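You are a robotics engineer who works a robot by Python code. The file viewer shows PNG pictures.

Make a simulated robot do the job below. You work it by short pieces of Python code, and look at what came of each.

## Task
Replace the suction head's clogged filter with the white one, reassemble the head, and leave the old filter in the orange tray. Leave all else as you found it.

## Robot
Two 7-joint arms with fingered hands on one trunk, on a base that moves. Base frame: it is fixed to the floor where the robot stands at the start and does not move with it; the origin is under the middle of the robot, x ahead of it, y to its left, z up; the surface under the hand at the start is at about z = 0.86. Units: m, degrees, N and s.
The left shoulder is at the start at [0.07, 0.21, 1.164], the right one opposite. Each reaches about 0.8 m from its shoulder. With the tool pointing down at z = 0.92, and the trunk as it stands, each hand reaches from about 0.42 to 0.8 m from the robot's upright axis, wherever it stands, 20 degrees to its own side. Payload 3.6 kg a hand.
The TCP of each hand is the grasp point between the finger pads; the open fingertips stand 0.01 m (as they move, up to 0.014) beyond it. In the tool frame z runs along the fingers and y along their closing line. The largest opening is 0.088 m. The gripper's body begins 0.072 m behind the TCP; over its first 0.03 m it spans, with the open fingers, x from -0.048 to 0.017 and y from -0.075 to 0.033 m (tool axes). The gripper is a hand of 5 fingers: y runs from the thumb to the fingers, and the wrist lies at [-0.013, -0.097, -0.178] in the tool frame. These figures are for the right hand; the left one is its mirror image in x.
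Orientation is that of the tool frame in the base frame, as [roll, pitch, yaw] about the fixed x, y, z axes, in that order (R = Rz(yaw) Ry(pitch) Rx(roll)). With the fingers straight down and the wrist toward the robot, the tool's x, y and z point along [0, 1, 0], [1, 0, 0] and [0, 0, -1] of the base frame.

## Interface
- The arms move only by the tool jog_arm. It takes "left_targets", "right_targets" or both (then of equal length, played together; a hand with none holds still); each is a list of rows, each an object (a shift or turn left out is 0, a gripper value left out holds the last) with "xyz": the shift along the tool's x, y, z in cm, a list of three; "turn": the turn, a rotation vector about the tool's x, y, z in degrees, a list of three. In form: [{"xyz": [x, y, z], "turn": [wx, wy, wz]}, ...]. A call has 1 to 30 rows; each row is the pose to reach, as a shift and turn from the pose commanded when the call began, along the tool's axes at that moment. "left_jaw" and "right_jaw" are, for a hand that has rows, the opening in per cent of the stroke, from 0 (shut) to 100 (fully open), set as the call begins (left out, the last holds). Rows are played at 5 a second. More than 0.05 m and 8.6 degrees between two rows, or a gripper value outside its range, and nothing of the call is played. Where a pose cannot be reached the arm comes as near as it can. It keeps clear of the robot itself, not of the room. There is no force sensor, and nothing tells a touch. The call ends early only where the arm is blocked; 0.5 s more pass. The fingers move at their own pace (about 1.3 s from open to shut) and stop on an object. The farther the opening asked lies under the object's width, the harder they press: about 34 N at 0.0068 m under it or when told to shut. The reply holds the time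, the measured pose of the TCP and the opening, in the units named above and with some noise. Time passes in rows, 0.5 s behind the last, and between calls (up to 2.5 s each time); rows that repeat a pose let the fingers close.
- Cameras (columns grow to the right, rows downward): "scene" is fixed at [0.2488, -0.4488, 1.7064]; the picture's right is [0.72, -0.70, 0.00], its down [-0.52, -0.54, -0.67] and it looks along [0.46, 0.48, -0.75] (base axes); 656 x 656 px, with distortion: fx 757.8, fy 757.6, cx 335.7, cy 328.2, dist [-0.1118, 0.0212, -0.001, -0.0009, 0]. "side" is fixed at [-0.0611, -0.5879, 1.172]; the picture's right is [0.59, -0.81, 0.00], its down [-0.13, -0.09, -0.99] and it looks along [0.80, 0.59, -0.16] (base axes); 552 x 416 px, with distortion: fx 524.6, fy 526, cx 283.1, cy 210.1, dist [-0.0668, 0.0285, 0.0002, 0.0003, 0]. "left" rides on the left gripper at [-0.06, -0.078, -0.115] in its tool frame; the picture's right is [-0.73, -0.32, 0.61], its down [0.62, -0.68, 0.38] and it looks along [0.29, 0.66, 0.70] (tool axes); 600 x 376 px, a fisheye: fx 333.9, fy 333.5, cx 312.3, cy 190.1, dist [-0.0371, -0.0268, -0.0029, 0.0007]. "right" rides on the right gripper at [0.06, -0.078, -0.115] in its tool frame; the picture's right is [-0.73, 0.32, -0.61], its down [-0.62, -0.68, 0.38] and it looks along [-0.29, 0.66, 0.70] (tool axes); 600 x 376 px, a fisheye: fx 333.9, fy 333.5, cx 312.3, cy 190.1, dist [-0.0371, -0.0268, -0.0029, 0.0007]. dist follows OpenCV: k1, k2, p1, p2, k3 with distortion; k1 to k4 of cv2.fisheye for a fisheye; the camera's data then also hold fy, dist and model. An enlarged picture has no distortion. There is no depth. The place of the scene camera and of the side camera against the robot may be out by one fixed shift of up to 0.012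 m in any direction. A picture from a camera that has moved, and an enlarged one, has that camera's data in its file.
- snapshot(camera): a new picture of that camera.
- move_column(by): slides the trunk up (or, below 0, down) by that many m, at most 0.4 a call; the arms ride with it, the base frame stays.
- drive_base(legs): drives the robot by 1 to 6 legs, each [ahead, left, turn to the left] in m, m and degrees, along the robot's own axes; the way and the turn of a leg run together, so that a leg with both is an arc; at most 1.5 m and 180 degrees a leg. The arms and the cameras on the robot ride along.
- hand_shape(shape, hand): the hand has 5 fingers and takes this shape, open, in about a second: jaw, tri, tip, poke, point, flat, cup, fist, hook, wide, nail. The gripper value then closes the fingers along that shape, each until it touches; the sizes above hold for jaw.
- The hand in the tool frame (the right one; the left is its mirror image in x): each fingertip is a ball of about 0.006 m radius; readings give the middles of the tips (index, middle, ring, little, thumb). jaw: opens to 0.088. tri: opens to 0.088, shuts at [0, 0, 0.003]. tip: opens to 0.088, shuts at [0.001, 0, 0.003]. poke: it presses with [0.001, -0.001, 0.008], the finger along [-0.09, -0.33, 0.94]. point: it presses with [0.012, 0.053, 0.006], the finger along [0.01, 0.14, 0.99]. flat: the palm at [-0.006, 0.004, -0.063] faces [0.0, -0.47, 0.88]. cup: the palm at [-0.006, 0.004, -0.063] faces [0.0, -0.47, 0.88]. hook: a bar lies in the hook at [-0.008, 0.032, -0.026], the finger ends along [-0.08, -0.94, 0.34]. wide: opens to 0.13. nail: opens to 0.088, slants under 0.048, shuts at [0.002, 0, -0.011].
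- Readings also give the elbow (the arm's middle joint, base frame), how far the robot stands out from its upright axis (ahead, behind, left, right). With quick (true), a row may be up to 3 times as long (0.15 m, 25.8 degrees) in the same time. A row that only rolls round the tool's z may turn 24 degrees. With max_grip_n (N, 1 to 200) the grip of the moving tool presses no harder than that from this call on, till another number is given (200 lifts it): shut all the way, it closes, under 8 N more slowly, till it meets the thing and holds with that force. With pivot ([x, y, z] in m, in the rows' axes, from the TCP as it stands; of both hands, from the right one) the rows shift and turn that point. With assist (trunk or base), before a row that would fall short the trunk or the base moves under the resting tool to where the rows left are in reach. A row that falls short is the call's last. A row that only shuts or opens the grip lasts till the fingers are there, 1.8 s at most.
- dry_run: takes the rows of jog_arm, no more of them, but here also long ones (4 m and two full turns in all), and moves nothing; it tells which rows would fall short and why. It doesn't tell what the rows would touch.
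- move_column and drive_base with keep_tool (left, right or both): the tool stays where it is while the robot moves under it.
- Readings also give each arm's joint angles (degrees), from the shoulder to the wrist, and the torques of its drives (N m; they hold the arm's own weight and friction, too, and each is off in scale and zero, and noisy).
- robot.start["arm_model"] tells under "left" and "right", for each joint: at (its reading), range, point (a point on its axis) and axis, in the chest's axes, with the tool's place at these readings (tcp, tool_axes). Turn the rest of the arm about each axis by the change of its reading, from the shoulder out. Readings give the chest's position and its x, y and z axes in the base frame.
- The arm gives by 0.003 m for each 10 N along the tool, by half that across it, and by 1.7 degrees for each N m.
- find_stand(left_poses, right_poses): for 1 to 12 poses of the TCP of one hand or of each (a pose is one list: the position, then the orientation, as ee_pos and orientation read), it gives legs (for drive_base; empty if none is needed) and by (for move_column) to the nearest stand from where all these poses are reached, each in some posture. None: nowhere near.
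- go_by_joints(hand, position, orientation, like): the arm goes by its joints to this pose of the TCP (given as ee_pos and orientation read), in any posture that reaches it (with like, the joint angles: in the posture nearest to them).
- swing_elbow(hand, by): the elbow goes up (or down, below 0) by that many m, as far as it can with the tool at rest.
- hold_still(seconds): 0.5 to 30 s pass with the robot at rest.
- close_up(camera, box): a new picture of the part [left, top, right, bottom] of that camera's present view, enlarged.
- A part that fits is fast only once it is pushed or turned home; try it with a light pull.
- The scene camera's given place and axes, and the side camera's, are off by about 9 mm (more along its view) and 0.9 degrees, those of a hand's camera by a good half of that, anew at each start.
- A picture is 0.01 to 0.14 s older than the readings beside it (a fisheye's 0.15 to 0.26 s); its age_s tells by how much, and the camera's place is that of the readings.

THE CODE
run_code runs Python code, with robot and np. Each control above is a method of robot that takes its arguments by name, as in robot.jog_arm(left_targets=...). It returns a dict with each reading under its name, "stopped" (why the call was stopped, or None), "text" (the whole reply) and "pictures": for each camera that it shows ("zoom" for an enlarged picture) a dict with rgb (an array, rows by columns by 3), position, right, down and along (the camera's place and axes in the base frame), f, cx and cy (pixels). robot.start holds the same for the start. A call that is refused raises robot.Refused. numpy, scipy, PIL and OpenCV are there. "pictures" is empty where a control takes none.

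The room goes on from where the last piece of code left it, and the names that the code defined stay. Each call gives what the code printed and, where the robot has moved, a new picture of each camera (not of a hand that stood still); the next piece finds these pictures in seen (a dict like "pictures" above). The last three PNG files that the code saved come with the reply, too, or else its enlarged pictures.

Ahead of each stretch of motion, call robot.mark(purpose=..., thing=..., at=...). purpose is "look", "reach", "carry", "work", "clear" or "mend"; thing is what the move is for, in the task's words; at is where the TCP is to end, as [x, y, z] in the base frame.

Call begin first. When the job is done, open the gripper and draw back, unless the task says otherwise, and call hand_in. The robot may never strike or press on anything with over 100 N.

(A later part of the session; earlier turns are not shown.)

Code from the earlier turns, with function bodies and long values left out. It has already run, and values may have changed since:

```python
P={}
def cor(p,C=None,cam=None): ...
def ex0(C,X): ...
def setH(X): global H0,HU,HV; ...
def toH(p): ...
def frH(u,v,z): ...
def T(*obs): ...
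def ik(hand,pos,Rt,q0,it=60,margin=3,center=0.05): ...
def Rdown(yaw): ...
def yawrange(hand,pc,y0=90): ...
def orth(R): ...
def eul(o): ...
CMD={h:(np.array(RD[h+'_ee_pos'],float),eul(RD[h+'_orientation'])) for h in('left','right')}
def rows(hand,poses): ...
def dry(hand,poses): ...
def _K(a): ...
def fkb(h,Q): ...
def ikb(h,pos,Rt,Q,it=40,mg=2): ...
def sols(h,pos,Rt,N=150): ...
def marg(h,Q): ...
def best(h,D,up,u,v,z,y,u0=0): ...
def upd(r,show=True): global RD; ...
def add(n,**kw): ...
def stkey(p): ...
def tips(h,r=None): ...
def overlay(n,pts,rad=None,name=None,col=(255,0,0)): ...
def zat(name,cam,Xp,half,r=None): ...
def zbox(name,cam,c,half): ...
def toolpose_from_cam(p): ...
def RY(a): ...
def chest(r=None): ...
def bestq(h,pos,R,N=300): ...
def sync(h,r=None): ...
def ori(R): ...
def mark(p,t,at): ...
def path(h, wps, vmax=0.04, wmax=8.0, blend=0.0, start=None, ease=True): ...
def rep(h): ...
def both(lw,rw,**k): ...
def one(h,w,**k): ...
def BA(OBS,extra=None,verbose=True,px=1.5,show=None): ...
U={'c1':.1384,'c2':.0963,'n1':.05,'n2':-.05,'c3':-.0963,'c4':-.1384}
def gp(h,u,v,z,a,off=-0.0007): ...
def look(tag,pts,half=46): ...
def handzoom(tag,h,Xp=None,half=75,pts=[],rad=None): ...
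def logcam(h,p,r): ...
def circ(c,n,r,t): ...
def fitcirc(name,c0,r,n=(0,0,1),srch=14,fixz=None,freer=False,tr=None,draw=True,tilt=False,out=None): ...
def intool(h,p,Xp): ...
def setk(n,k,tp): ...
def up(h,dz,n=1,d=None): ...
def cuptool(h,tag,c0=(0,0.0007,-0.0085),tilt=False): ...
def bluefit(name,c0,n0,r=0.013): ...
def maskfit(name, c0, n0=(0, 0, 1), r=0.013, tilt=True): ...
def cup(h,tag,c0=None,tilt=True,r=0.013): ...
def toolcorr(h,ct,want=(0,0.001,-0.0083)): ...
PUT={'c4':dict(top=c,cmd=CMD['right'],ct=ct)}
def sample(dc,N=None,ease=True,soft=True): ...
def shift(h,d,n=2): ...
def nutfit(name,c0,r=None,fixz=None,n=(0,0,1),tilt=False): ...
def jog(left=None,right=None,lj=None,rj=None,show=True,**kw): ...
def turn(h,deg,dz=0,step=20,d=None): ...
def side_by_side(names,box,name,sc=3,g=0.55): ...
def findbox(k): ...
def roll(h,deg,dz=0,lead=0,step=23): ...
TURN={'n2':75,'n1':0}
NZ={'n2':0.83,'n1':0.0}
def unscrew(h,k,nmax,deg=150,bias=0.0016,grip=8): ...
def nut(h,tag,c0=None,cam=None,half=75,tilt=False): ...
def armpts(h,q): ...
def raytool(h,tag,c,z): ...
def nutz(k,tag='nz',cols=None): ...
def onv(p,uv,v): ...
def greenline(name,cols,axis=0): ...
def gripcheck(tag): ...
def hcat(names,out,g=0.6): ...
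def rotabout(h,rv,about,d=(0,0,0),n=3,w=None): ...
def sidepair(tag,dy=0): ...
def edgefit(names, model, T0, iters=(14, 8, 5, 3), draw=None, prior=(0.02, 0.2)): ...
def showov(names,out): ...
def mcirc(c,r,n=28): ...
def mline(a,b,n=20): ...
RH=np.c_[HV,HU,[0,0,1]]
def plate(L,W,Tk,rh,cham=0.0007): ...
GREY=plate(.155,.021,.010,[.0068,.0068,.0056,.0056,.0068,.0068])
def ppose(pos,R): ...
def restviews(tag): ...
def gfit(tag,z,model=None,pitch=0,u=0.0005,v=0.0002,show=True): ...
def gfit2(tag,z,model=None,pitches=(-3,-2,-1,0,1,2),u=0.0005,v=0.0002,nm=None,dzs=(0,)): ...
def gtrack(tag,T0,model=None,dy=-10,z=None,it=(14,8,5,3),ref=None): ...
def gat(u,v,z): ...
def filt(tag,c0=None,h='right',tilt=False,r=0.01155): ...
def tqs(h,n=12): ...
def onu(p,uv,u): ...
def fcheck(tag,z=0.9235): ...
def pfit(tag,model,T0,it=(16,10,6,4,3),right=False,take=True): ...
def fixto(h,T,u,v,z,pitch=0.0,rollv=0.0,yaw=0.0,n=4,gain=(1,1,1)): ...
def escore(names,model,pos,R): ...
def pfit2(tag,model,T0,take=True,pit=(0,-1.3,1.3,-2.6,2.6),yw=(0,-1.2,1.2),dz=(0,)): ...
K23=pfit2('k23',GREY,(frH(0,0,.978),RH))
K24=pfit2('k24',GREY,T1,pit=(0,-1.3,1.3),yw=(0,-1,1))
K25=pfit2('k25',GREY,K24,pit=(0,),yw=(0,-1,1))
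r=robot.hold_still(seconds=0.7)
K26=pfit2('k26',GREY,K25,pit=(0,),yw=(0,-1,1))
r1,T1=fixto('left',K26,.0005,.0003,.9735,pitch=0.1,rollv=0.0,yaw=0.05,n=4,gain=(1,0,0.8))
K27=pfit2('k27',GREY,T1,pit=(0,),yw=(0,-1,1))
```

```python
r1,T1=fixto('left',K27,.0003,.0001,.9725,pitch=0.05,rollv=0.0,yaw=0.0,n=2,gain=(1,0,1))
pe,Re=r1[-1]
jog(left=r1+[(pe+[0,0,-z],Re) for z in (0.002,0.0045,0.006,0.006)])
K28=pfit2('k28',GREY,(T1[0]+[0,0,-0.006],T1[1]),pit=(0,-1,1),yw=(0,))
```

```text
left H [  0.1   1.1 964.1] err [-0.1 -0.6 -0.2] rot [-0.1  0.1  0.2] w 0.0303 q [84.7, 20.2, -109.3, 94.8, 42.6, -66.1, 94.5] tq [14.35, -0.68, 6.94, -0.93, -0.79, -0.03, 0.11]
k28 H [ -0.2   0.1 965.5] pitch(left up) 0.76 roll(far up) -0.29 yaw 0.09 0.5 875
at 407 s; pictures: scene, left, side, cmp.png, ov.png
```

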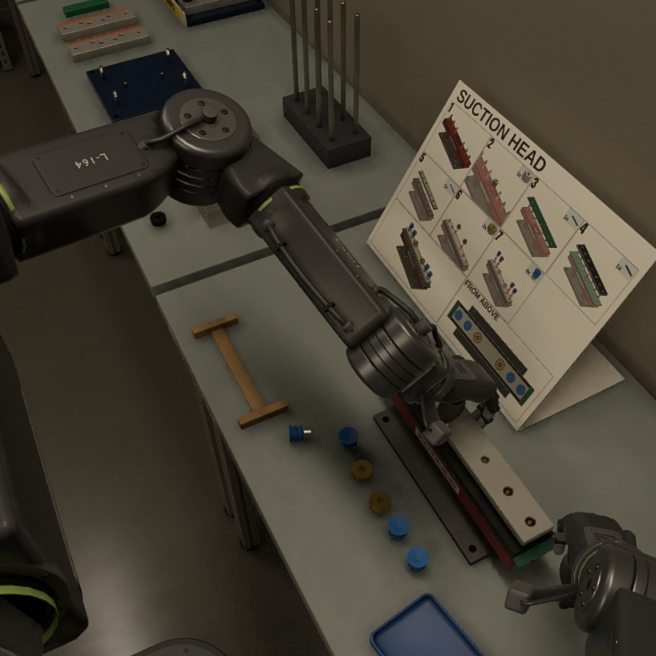

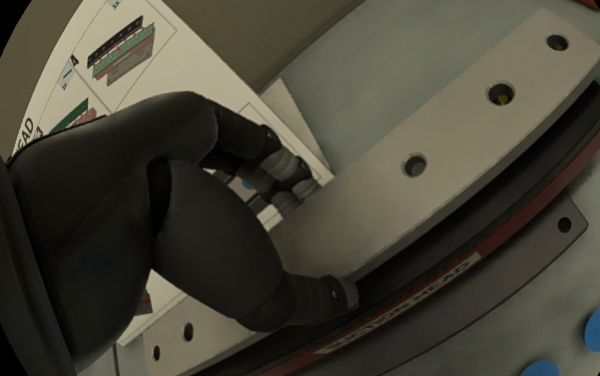

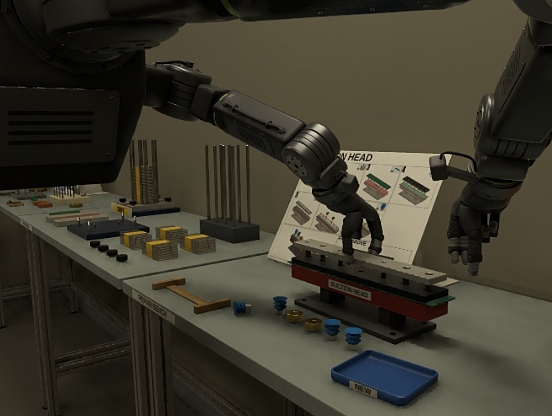

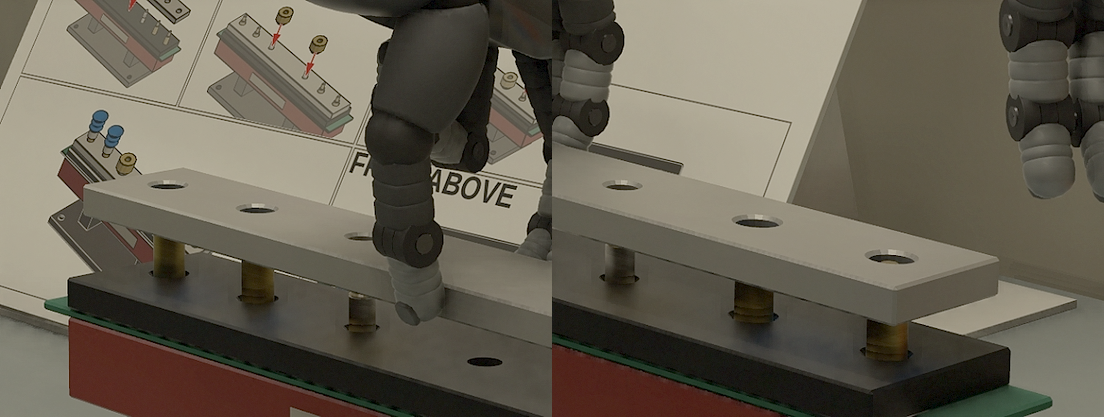

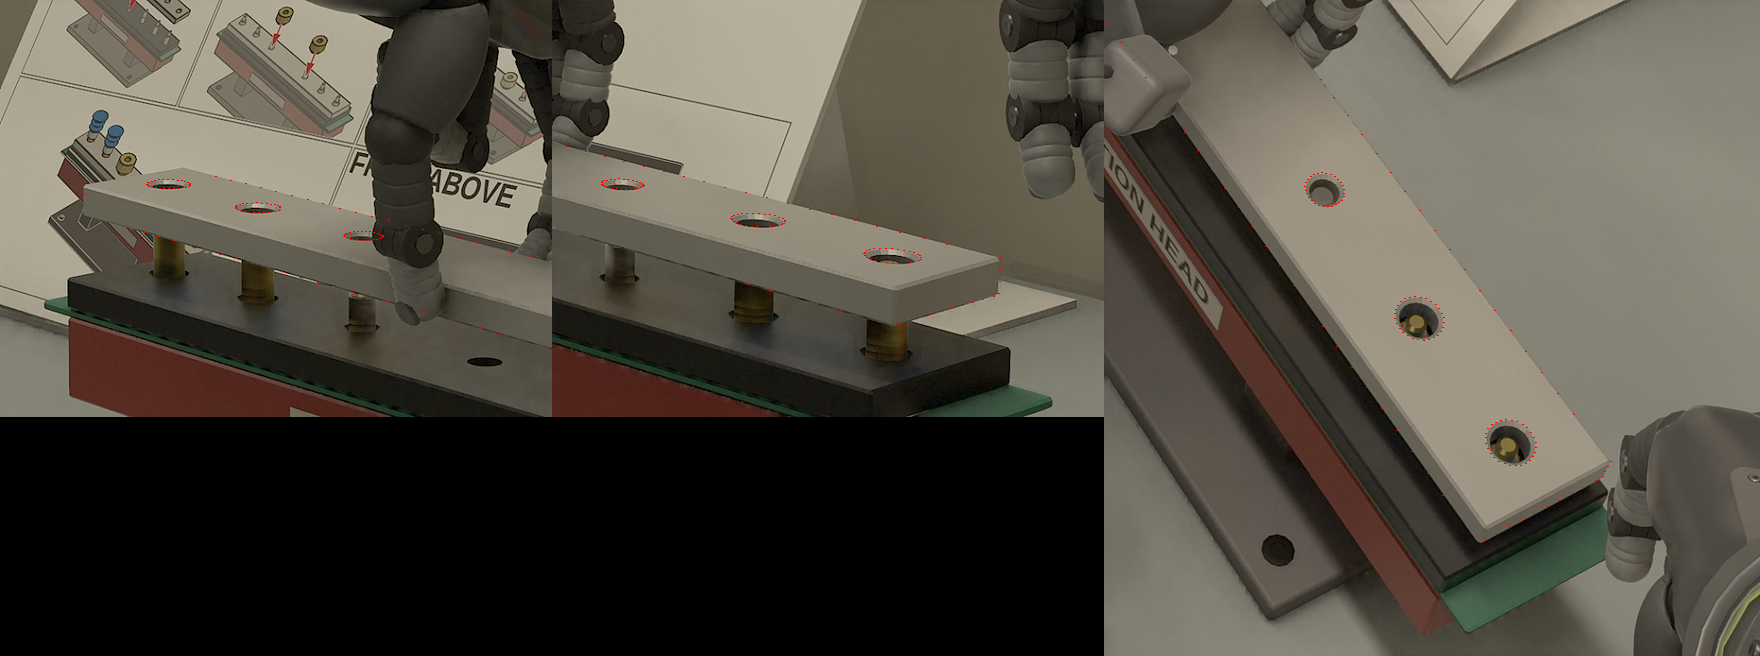

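```python
r1,T1=fixto('left',K28,.0003,.0001,.9650,pitch=0.1,rollv=0.0,yaw=0.05,n=1,gain=(1,0,1))
pe,Re=r1[-1]
jog(left=[(pe+[0,0,-z],Re) for z in (0,0.0015,0.0035,0.006,0.009,0.012,0.0145,0.0165,0.0175,0.0175)])
K29=pfit2('k29',GREY,(frH(.0003,.0001,.949),RH),pit=(0,-1,1),yw=(0,),dz=(0,0.004))
```

```text
left H [  0.2  -0.2 949.8] err [-0.5 -1.9  3.5] rot [ 0.1 -0.2 -0.1] w 0.0307 q [82.6, 20.0, -109.6, 93.5, 40.3, -64.6, 95.1] tq [11.87, -0.1, 5.45, -0.05, -0.29, -0.03, 0.17]
k29 H [  0.3   0.3 950.5] pitch(left up) 0.10 roll(far up) -0.25 yaw 0.07 0.54 859
at 409 s; pictures: scene, left, side, cmp.png, ov.png
```

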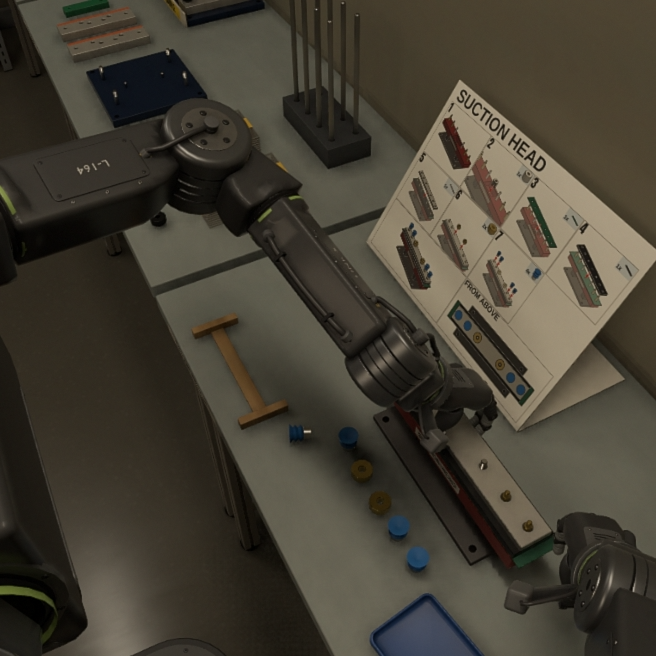

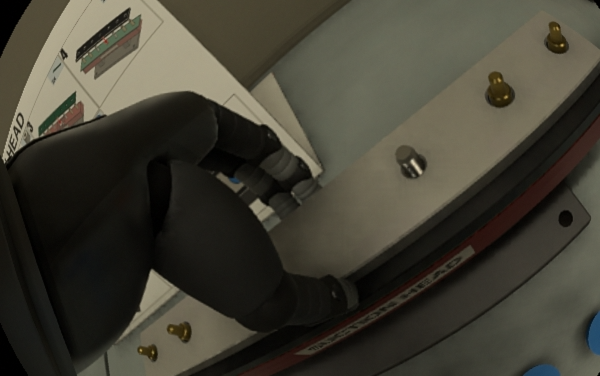

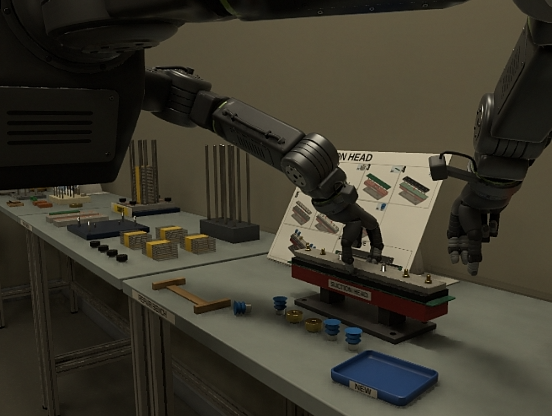

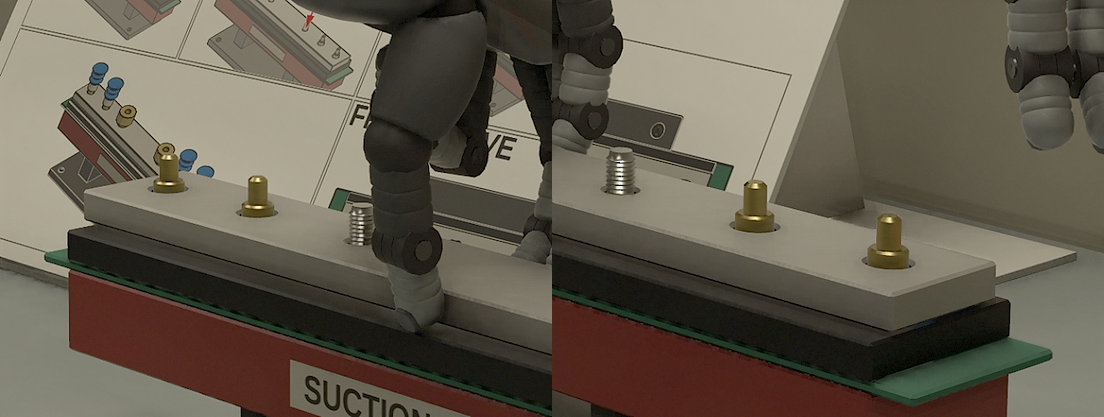

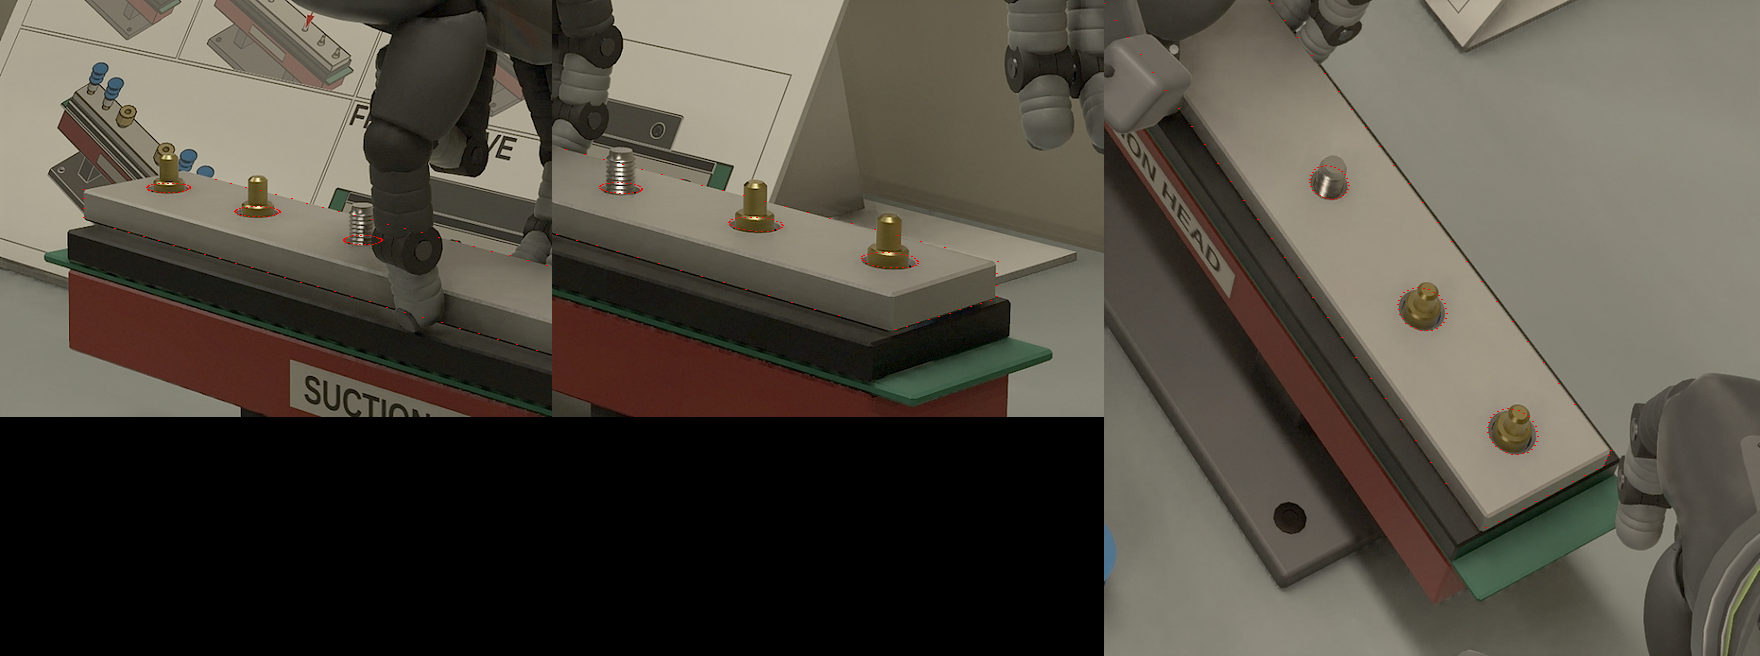

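```python
p0,R0=CMD['left']
mark('clear','grey cover',p0+[0,0,0.05])
jog(left=[(p0+[0,0,z],R0) for z in (0.002,0.003,0.005,0.018,0.04)],lj=54)
K30=pfit2('k30',GREY,(frH(.0003,.0001,.9484),RH),pit=(0,),yw=(0,))
for k in PUT: print(k,{a:(np.round(toH(b[0])*1000,1) if a=='cmd' else np.round(b,4)) for a,b in PUT[k].items() if a not in('R','tips')})
print(NZ,TURN)
```

```text
left H [  1.9  -1.1 985.2] err [ 1.3 -2.8 -1.1] rot [ 0.1 -0.2  0. ] w 0.0492 q [86.7, 21.2, -108.0, 97.1, 44.4, -67.3, 93.8] tq [13.68, 0.14, 6.05, -0.77, -0.47, -0.09, 0.06]
k30 H [  0.3   0.1 949.1] pitch(left up) -0.05 roll(far up) -0.61 yaw -0.08 0.54 913
c4 {'top': array([ 0.5835, -0.235 ,  0.8891]), 'cmd': array([ -90.2, -105.7,  878. ]), 'ct': array([ 0.0001, -0.0008, -0.0094])}
c1 {'top': array([ 0.6409, -0.0589,  0.8892]), 'cmd': array([ 95.2, -98.7, 879.5]), 'ct': array([ 0.0001, -0.0008, -0.0092])}
c3 {'top': array([ 0.5958, -0.1915,  0.887 ]), 'cmd': array([ -45.2, -105.7,  878.5]), 'ct': array([-0.0004,  0.    , -0.009 ])}
n2 {'top': array([ 0.6068, -0.1488,  0.8763]), 'cmd': array([  -0.2, -105.7,  873.7]), 'ct': array([-0.0005,  0.0009, -0.0014])}
n1 {'top': array([ 0.6233, -0.1015,  0.8785]), 'cmd': array([  47.2, -103.7,  873.6]), 'ct': array([ 0.001 , -0.0008, -0.0054])}
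grey {'pos': array([0.6261, 0.18  , 0.8834]), 'cmd': array([ 316. , -180. ,  882.4])}
black {'cmd': array([ 316.5, -180.2,  889.5]), 'top': array([0.6255, 0.1791, 0.8934]), 'w': np.float64(0.0378)}
{'n2': np.float64(6.636287217241848), 'n1': np.float64(7.270025881638782)} {'n2': 1575, 'n1': 1580}
at 410 s; pictures: scene, left, side, cmp.png, ov.png
```

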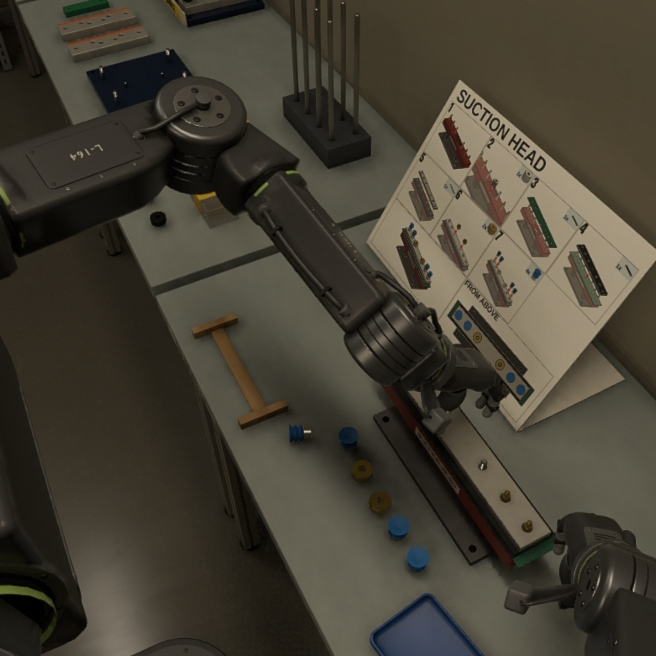

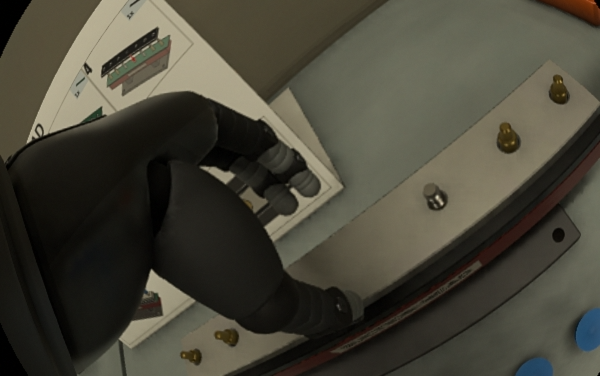

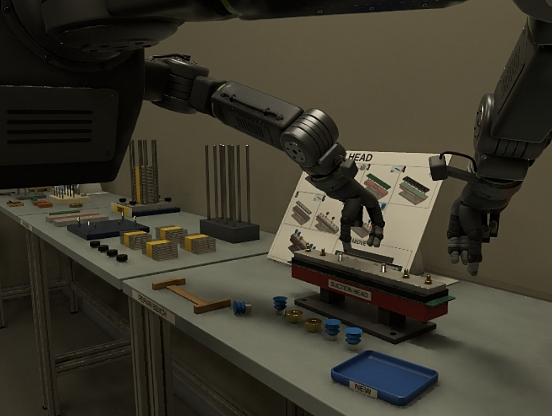

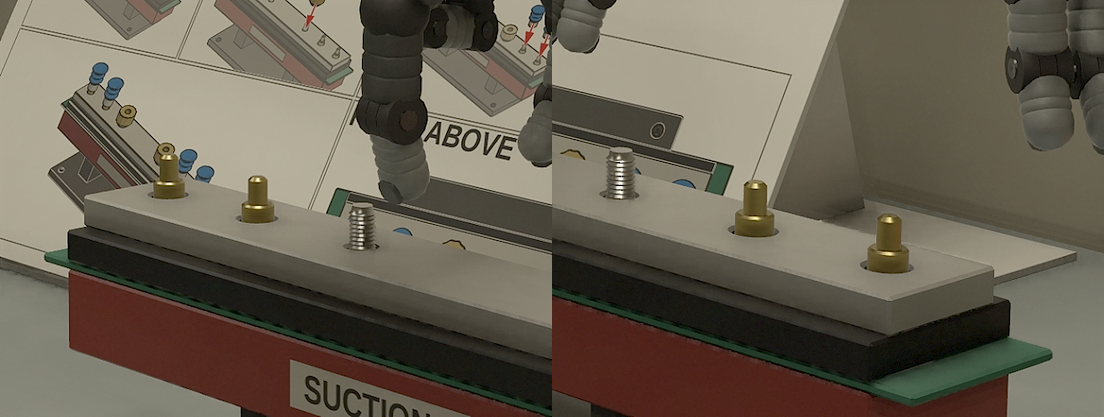

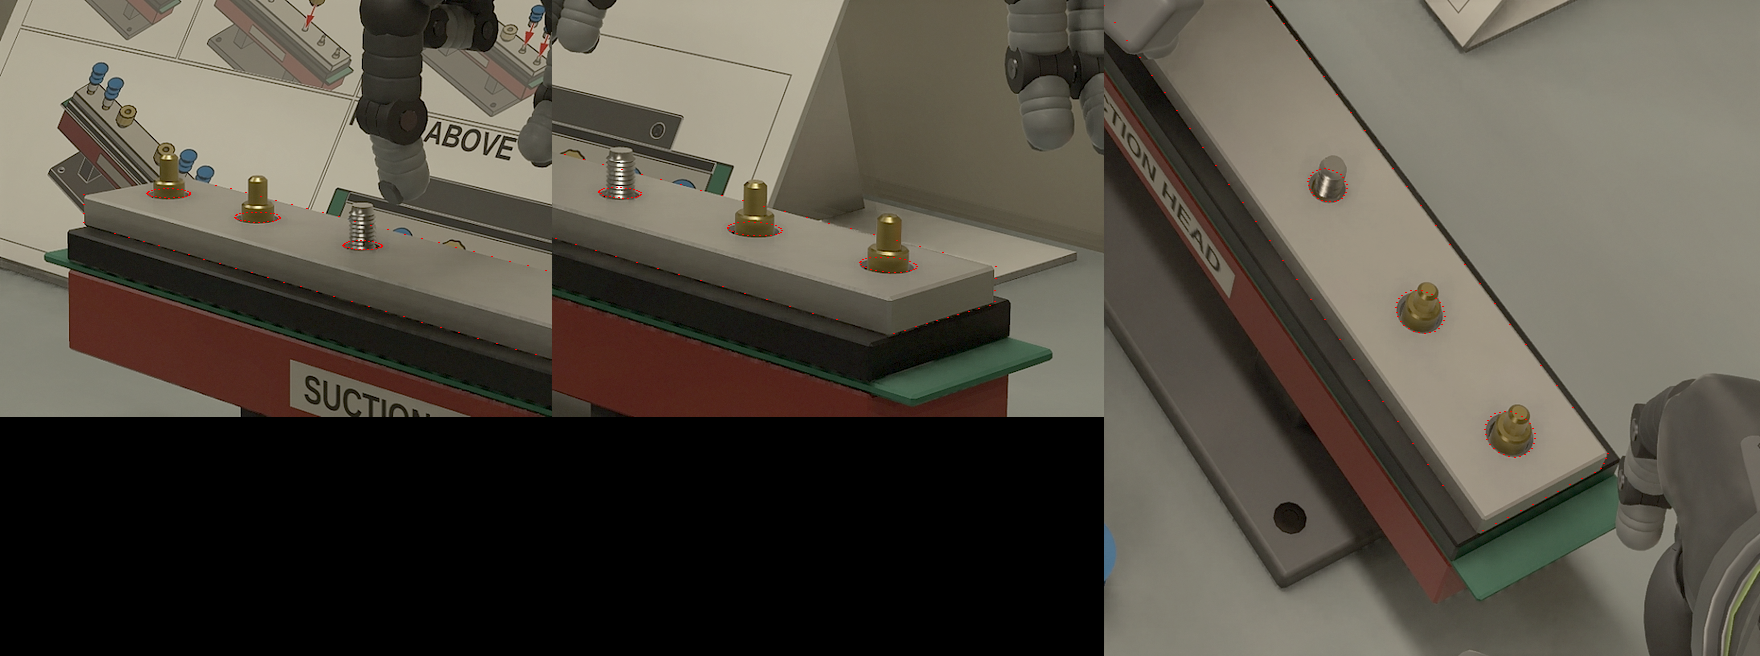

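```python
sidepair('k31'); hcat(['stk_dR','k31dR'],'cmp2')
for t in ('stk_','k31'):
    pos,R,e=edgefit([t+'dL',t+'dR'],GREY,(frH(.0003,.0001,.9488),RH),iters=(6,4,3),prior=(0.0005,0.2),draw=[]); print(t,ppose(pos,R))
zat('n1s','scene',frH(.024,-.104,.878),45)
cn1,r,nn,e=fitcirc('n1s',frH(.048,-.104,.8778),0.01345,srch=14,fixz=.8778,draw=False); print(toH(cn1),e)
cn2,r,nn,e=fitcirc('n1s',frH(-.001,-.106,.8778),0.01345,srch=14,fixz=.8778,draw=False); print(toH(cn2),e)
u,v,_=toH(cn1)
g=gp('left',u,v,0.8745,0)
mark('reach','left brass nut',g[0])
w=[gp('left',0.02,-0.05,0.995,0),gp('left',u,v,0.97,0),gp('left',u,v,0.905,0)]
jog(left=one('left',w,vmax=0.03,blend=[0.02,0.025]),lj=47)
c,nn,ct,ph=nut('left','m1',cn1)
```

```text
stk_ H [  9.6  10.4 945.4] pitch(left up) 0.31 roll(far up) -0.16 yaw 0.87
k31 H [ 11.   11.2 944.9] pitch(left up) 0.39 roll(far up) -0.00 yaw 0.99
[ 0.0488 -0.1048  0.8778] 0.6218200145347919
[-0.0015 -0.1063  0.8778] 0.660161478658579
left H [  48.9 -107.7  904.9] err [ 0.1 -2.2 -0.1] rot [ 0.  0. -0.] w 0.0406 q [81.3, 28.6, -120.6, 116.0, 26.4, -72.3, 111.5] tq [10.51, 0.39, 4.76, 0.1, -0.6, -0.1, 0.13]
left nut H [  47.  -105.6  879. ] tool [-0.5  1.2 26.9] tilt [0. 0.] res 0.82 phase 16.3 0.27
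at 413 s; pictures: scene, left, side, cmp.png, cmp2.png, m1.png
```

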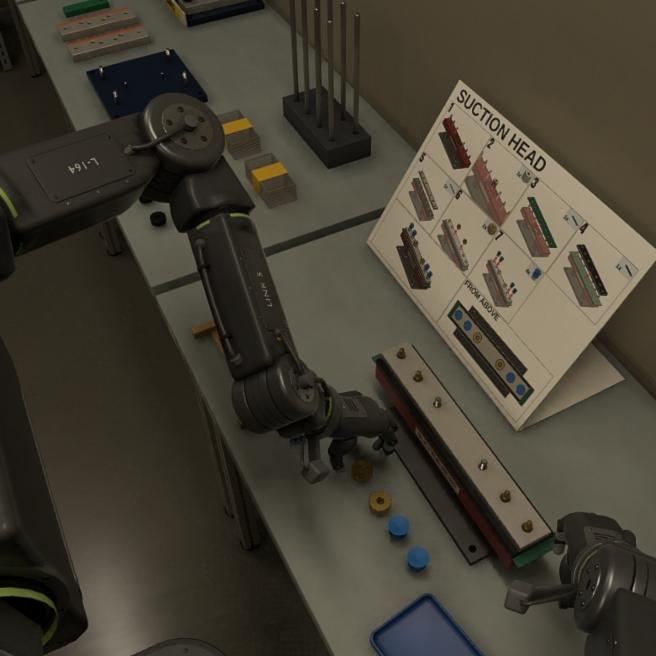

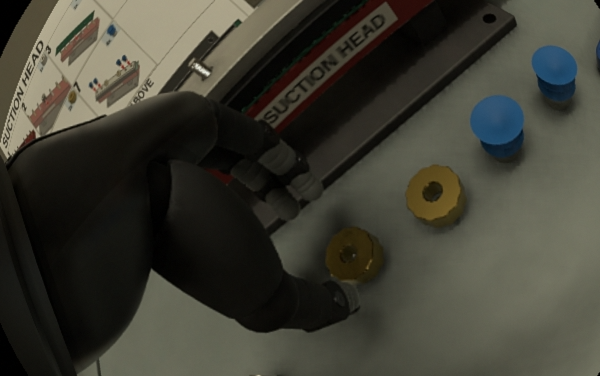

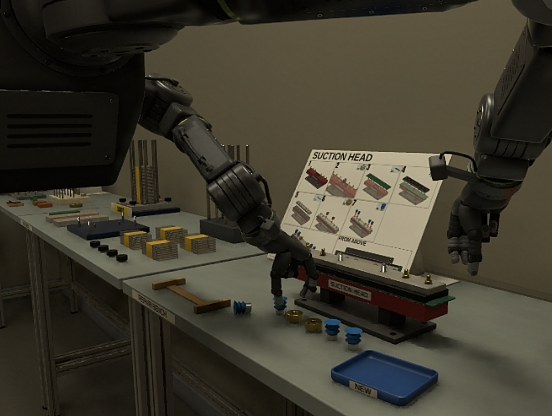

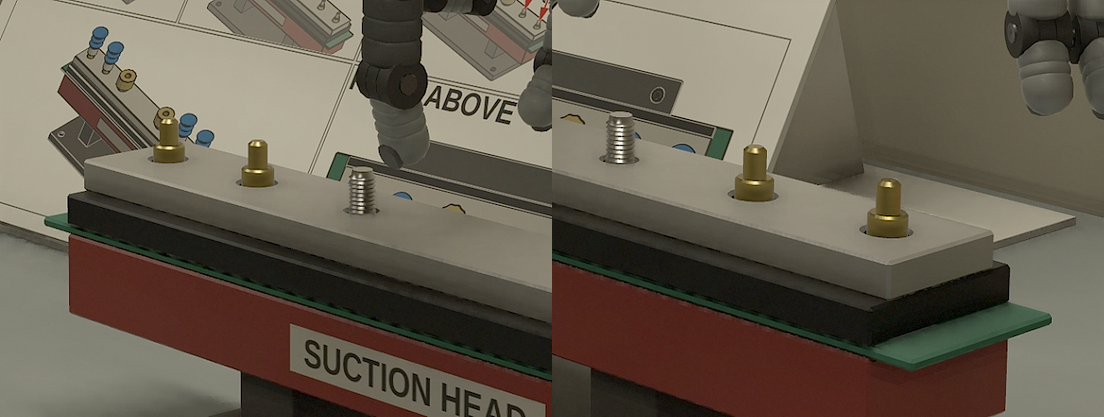

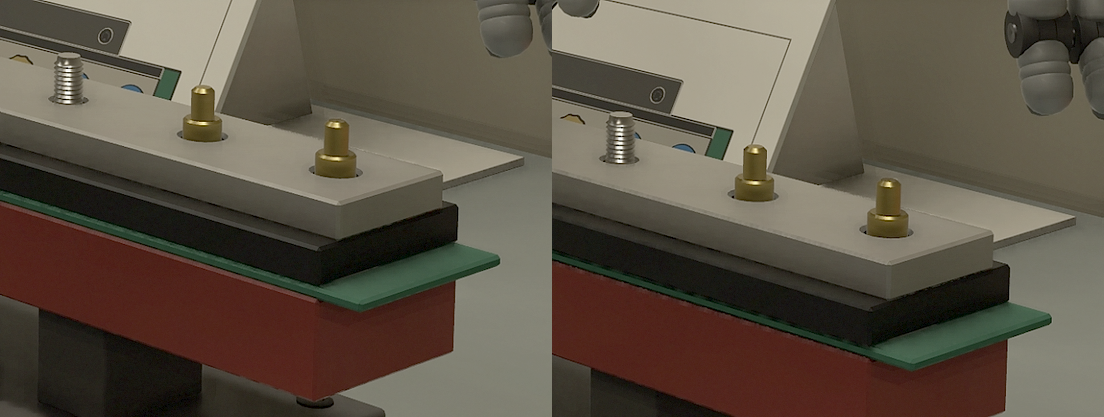

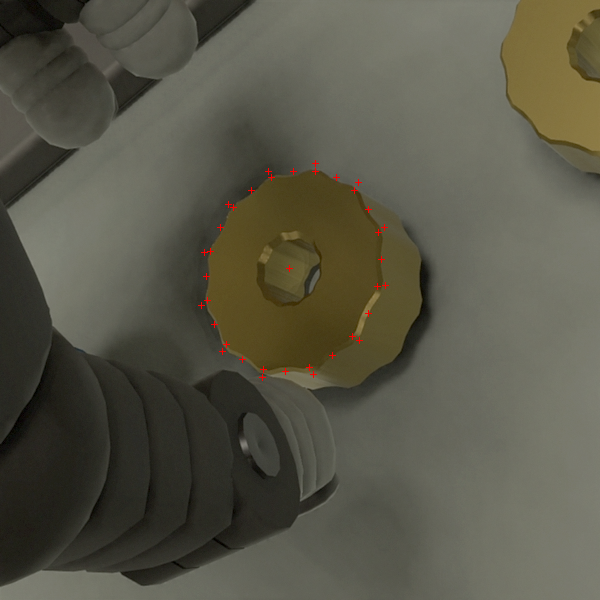

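```python
p0,R0=CMD['left']
jog(left=one('left',[(p0+R0@np.array([-0.0003,0.0004,0])+[0,0,-0.0303],R0)],vmax=0.012),show=True)
jog(left=[CMD['left']]*2,lj=0,max_grip_n=8)
c,nn,ct,ph=nut('left','m2',tilt=True)
p0,R0=CMD['left']
g=gp('left',U['n1'],0,0.981,-36,off=0)
mark('carry','left brass nut',g[0]+[0,0,-0.013])
w=[(p0+[0,0,0.10],R0),gp('left',U['n1'],-0.01,1.005,-30,off=0),gp('left',U['n1'],0,1.0,-36,off=0),g]
rows_=one('left',w,vmax=0.03,blend=[0.03,0.01,0.008]); print(len(rows_),dry('left',rows_)['text'][:100])
jog(left=rows_)
c,nn,ct,ph=nut('left','m3',tilt=True)
zat('m3d','side',frH(U['n1'],0,.972),25); zat('m3r','right',frH(U['n1'],0,.972),30); zat('m3s','scene',frH(U['n1'],0,.972),25); hcat(['m3d','m3r','m3s'],'cmp')
```

```text
left H [  49.  -106.7  875.1] err [ 0.5 -1.5  0.4] rot [-0.1  0.1 -0. ] w 0.0406 q [77.5, 26.9, -122.3, 111.2, 22.8, -69.8, 112.9] tq [10.52, -0.48, 4.86, 0.25, -0.57, -0.25, 0.12]
left H [  48.9 -106.4  875.1] err [ 0.5 -1.3  0.4] rot [-0.1  0.  -0. ] w 0.0218 q [77.5, 26.9, -122.2, 111.2, 22.8, -69.8, 113.0] tq [10.86, -0.19, 4.75, 0.56, -0.57, -0.2, 0.13]
left nut H [  48.3 -103.   875.4] tool [ 1.   3.2 -1.4] tilt [-5.   3.7] res 0.72 phase 15.6 0.3
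10 every row is in reach
left fingertips at the last pose, as now bent (base frame): [[0.74, -0.129, 0.
left H [ 49.2  -1.8 981. ] err [-0.8 -1.8  0. ] rot [-0.   0.  -0.1] w 0.0215 q [99.1, 12.1, -125.5, 92.6, 63.3, -74.8, 126.7] tq [13.43, -0.32, 4.64, -2.41, -0.6, -0.26, 0.14]
left nut H [ 49.1  -2.3 984.3] tool [ 0.3 -0.4 -4.2] tilt [ 1.9 -2.8] res 0.64 phase 18.5 0.18
at 418 s; pictures: scene, left, side, m2.png, m3.png, cmp.png
```

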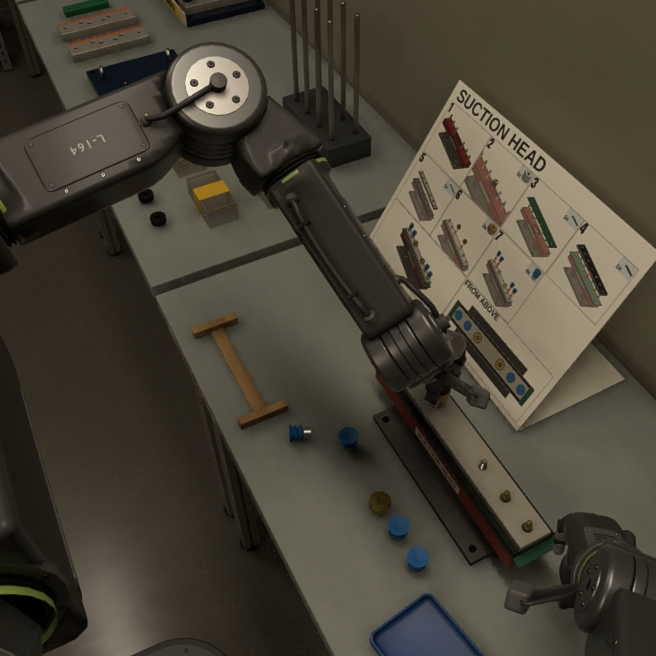

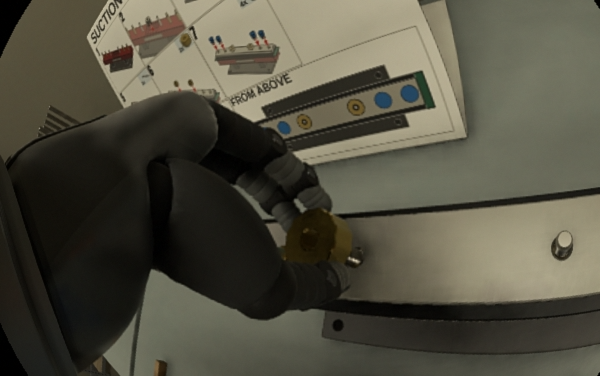

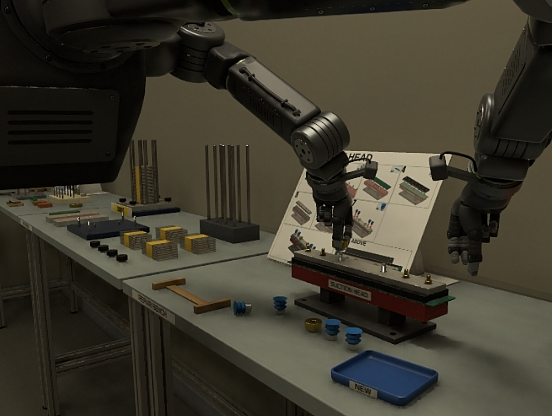

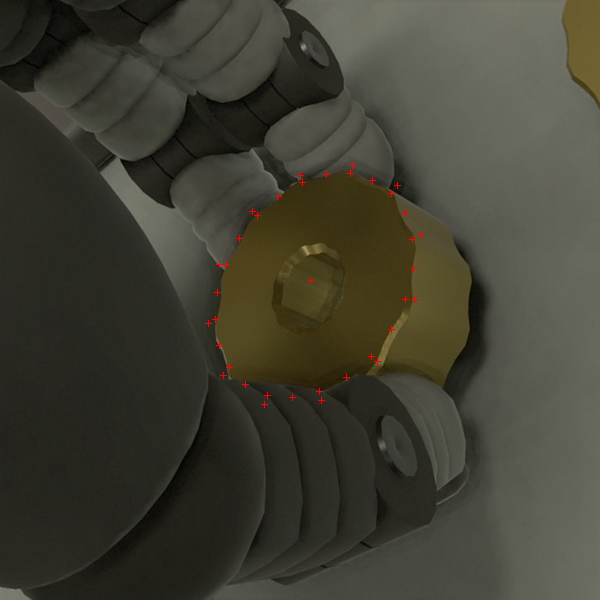

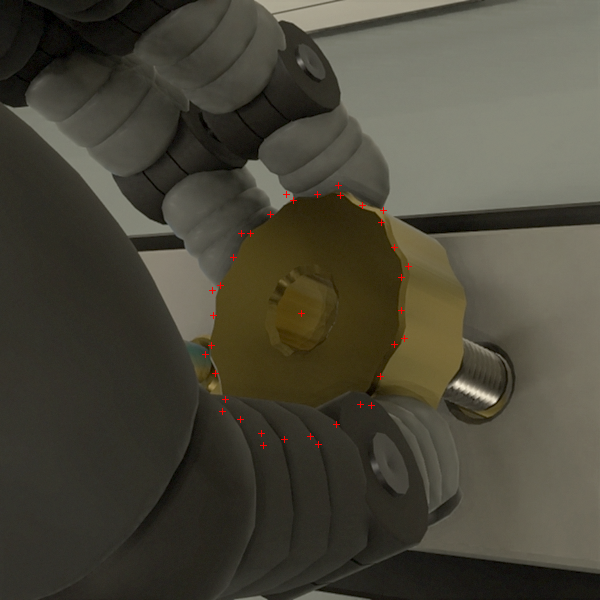

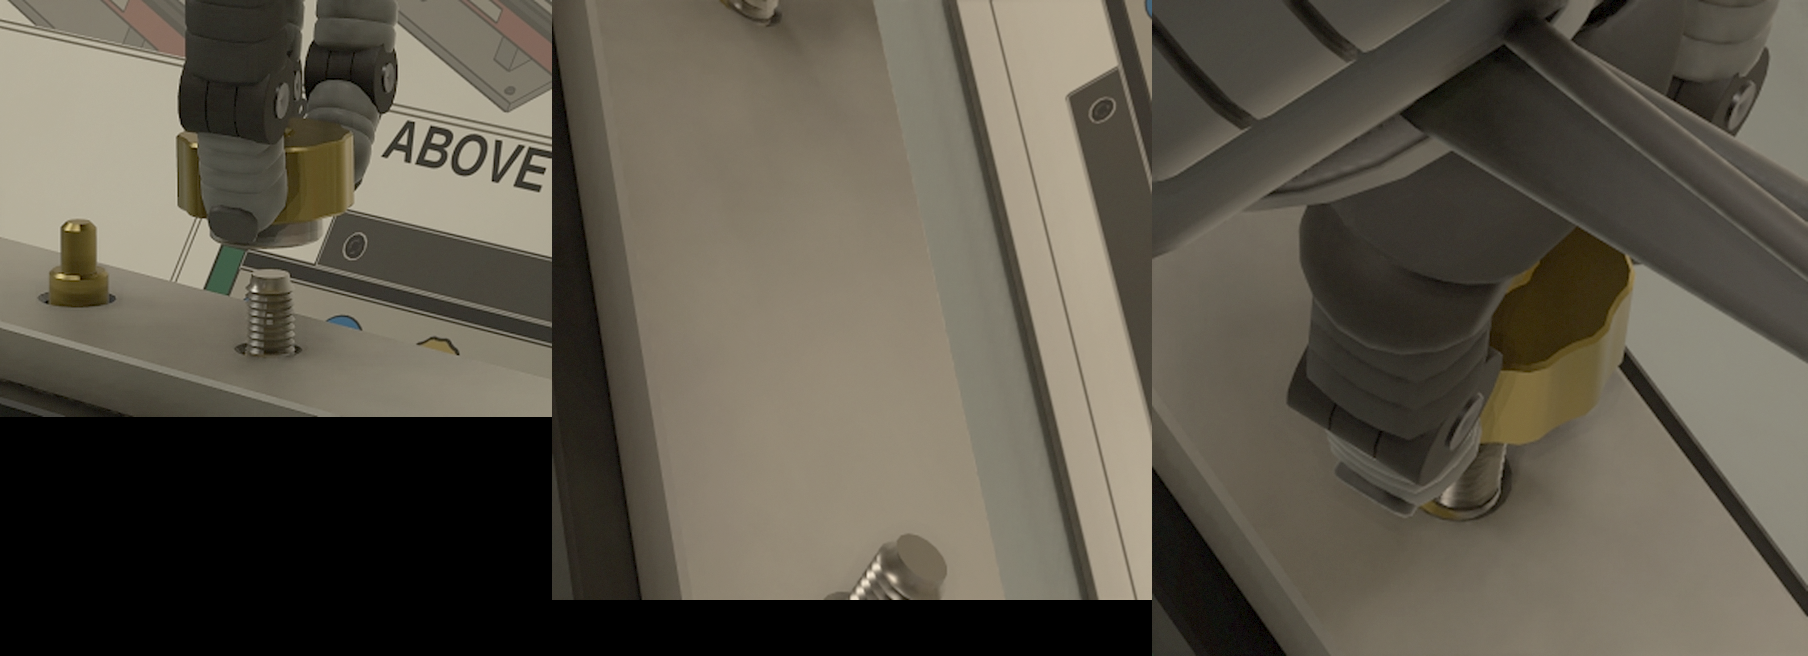

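```python
zat('m3b','left',frH(U['n1'],0,.9484),30)
cs,r,nn,e=fitcirc('m3b',frH(U['n1'],0,.9484),0.0055,srch=25,fixz=.9484,freer=False,tr=(-170,10)); print('hole',(toH(cs)*1000).round(1),r,e)
x,e=T(('m3',303,313),('m3d',265.5,135)); print('nut',(toH(x)*1000).round(1),e)
x2,e=T(('m3',478,381),('m3d',269,350)); print('base',(toH(x2)*1000).round(1),e)
for z in (0.982,0.983,0.984):
    c,r,nn,e=fitcirc('m3',c,0.01345,srch=9,fixz=z,draw=False); print(z,(toH(c)*1000).round(1),e)
print((toH(onv(cor(P['m3d']),(265.5,135),0))*1000).round(1),(toH(onv(cor(P['m3d']),(270,274),0))*1000).round(1))
overlay('m3s',list(circ(frH(U['n1'],0,.983),np.array([0,0,1.]),0.0138,np.linspace(0,6.28,36))))
```

```text
hole [ 49.5   0.7 948.4] 0.0055 0.7707220352338755
nut [ 48.9  -2.3 984.3] [3.4217019190886396e-05, 3.421701919058884e-05]
base [ 47.9  -1.8 949.2] [0.0003014659807893047, 0.0003014659807893312]
0.982 [ 51.1  -1.2 982. ] 0.5796696722311374
0.983 [ 50.   -1.6 983. ] 0.4765236061994821
0.984 [ 49.3  -2.1 984. ] 0.6389468709157349
[ 51.3   0.  983.5] [ 50.1  -0.  961.1]
at 418 s; pictures: m3b.png, m3s.png
```

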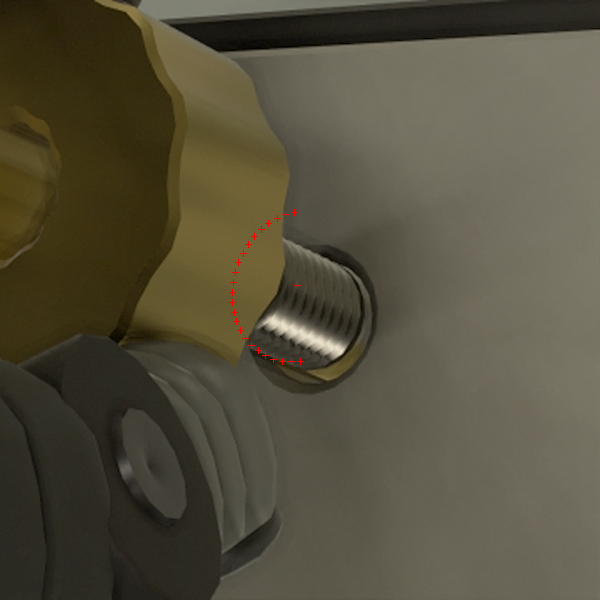

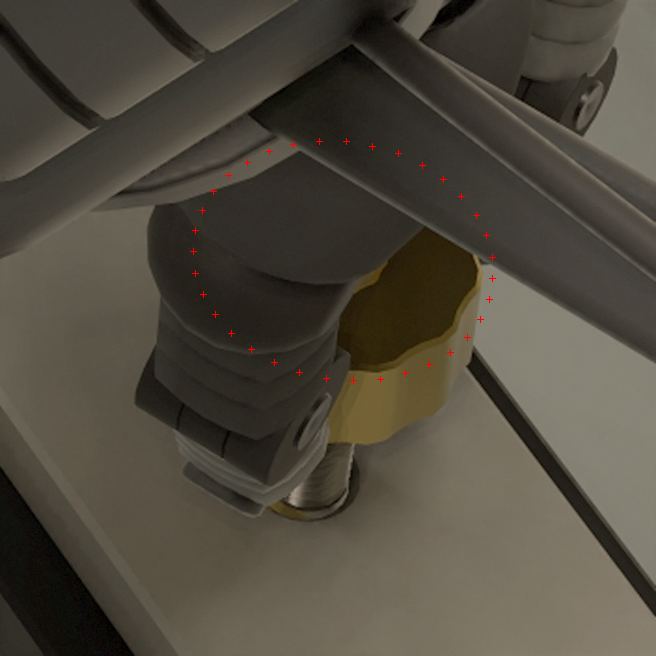

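```python
p0,R0=CMD['left']; d=-HU*0.00085+HV*0.0005
jog(left=[(p0+d+[0,0,-z],R0) for z in (0.001,0.003,0.0055,0.008,0.0105,0.0125,0.0138,0.0138)])
print(nutz('n1',cols=(315,345)))
c,nn,ct,ph=nut('left','m4',tilt=True)
hcat(['nref1','nz'],'cmp')
```

```text
left H [ 49.3  -1.6 967.8] err [ 0.2 -2.1  0.6] rot [-0.1 -0.1 -0.2] w 0.0209 q [97.3, 11.7, -125.9, 91.2, 62.0, -74.1, 127.0] tq [13.14, 0.22, 4.22, -2.78, -0.59, -0.4, 0.08]
(np.float64(5.228005604674266), np.float64(0.9240222081019456))
left nut H [ 51.3   0.1 970.5] tool [ 1.1  1.3 -1.9] tilt [ 0.3 -0.6] res 0.71 phase 19.4 0.2
at 420 s; pictures: scene, left, side, m4.png, cmp.png
```

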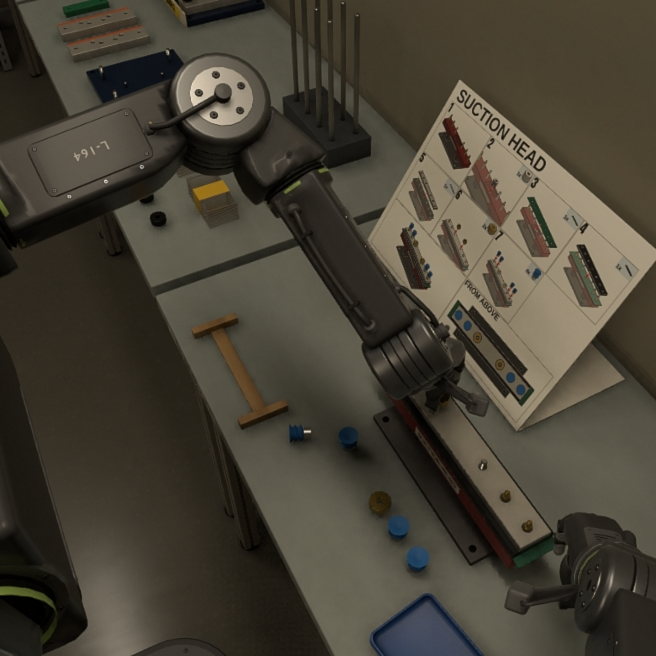

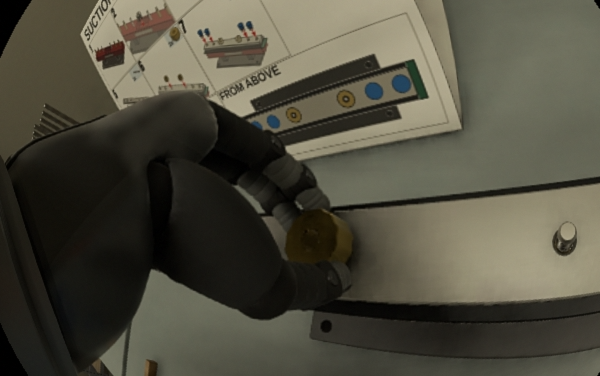

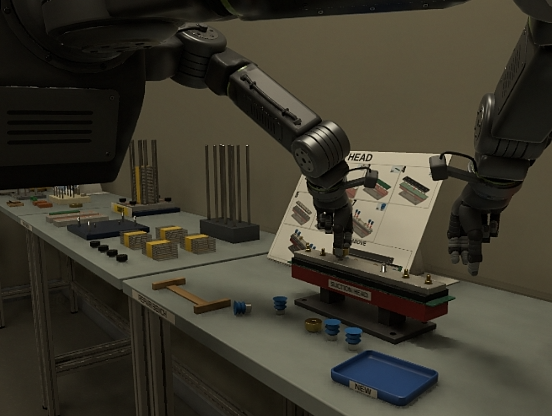

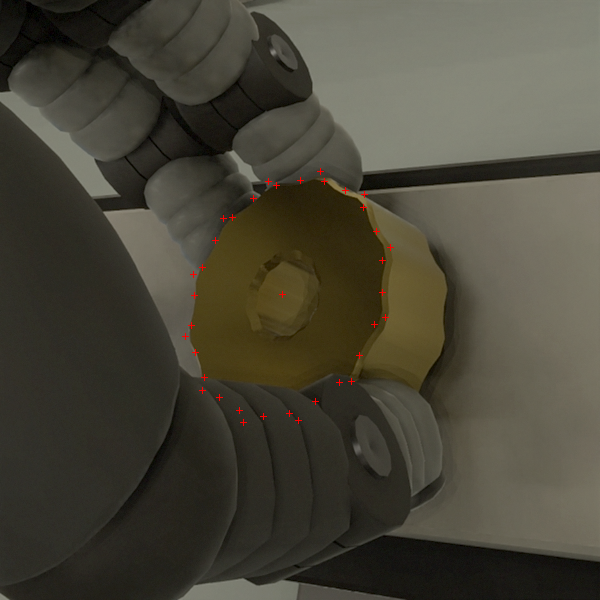

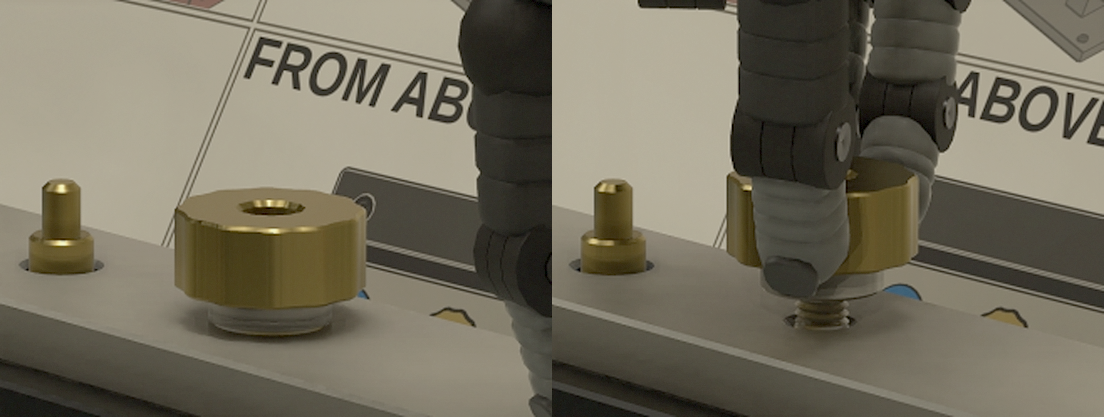

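```python
mark('work','left brass nut',frH(U['n1'],0,0.963))
p0,R0=CMD['left']
jog(left=[(p0+[0,0,-0.0008],R0)]+[(p+[0,0,-0.0008],R) for p,R in roll('left',-158,-0.00055)])
print(nutz('n1',cols=(180,200)))
c,nn,ct,ph=nut('left','m5',tilt=True)
hcat(['nref1','nz'],'cmp')
```

```text
left H [ 51.    0.6 966.1] err [1.8 0.1 0.3] rot [-0.4  0.   0.3] w 0.0223 q [78.6, 18.2, -96.9, 51.1, 126.4, -76.4, -97.6] tq [14.09, -0.61, 4.34, -1.08, 0.06, 0.11, 0.0]
(np.float64(4.355599280527213), np.float64(0.9922967297035699))
left nut H [ 45.3  -1.5 968.6] tool [ 0.9  3.3 -3. ] tilt [ 0.9 -1.8] res 0.59 phase 20.1 0.3
at 423 s; pictures: scene, left, side, m5.png, cmp.png
```

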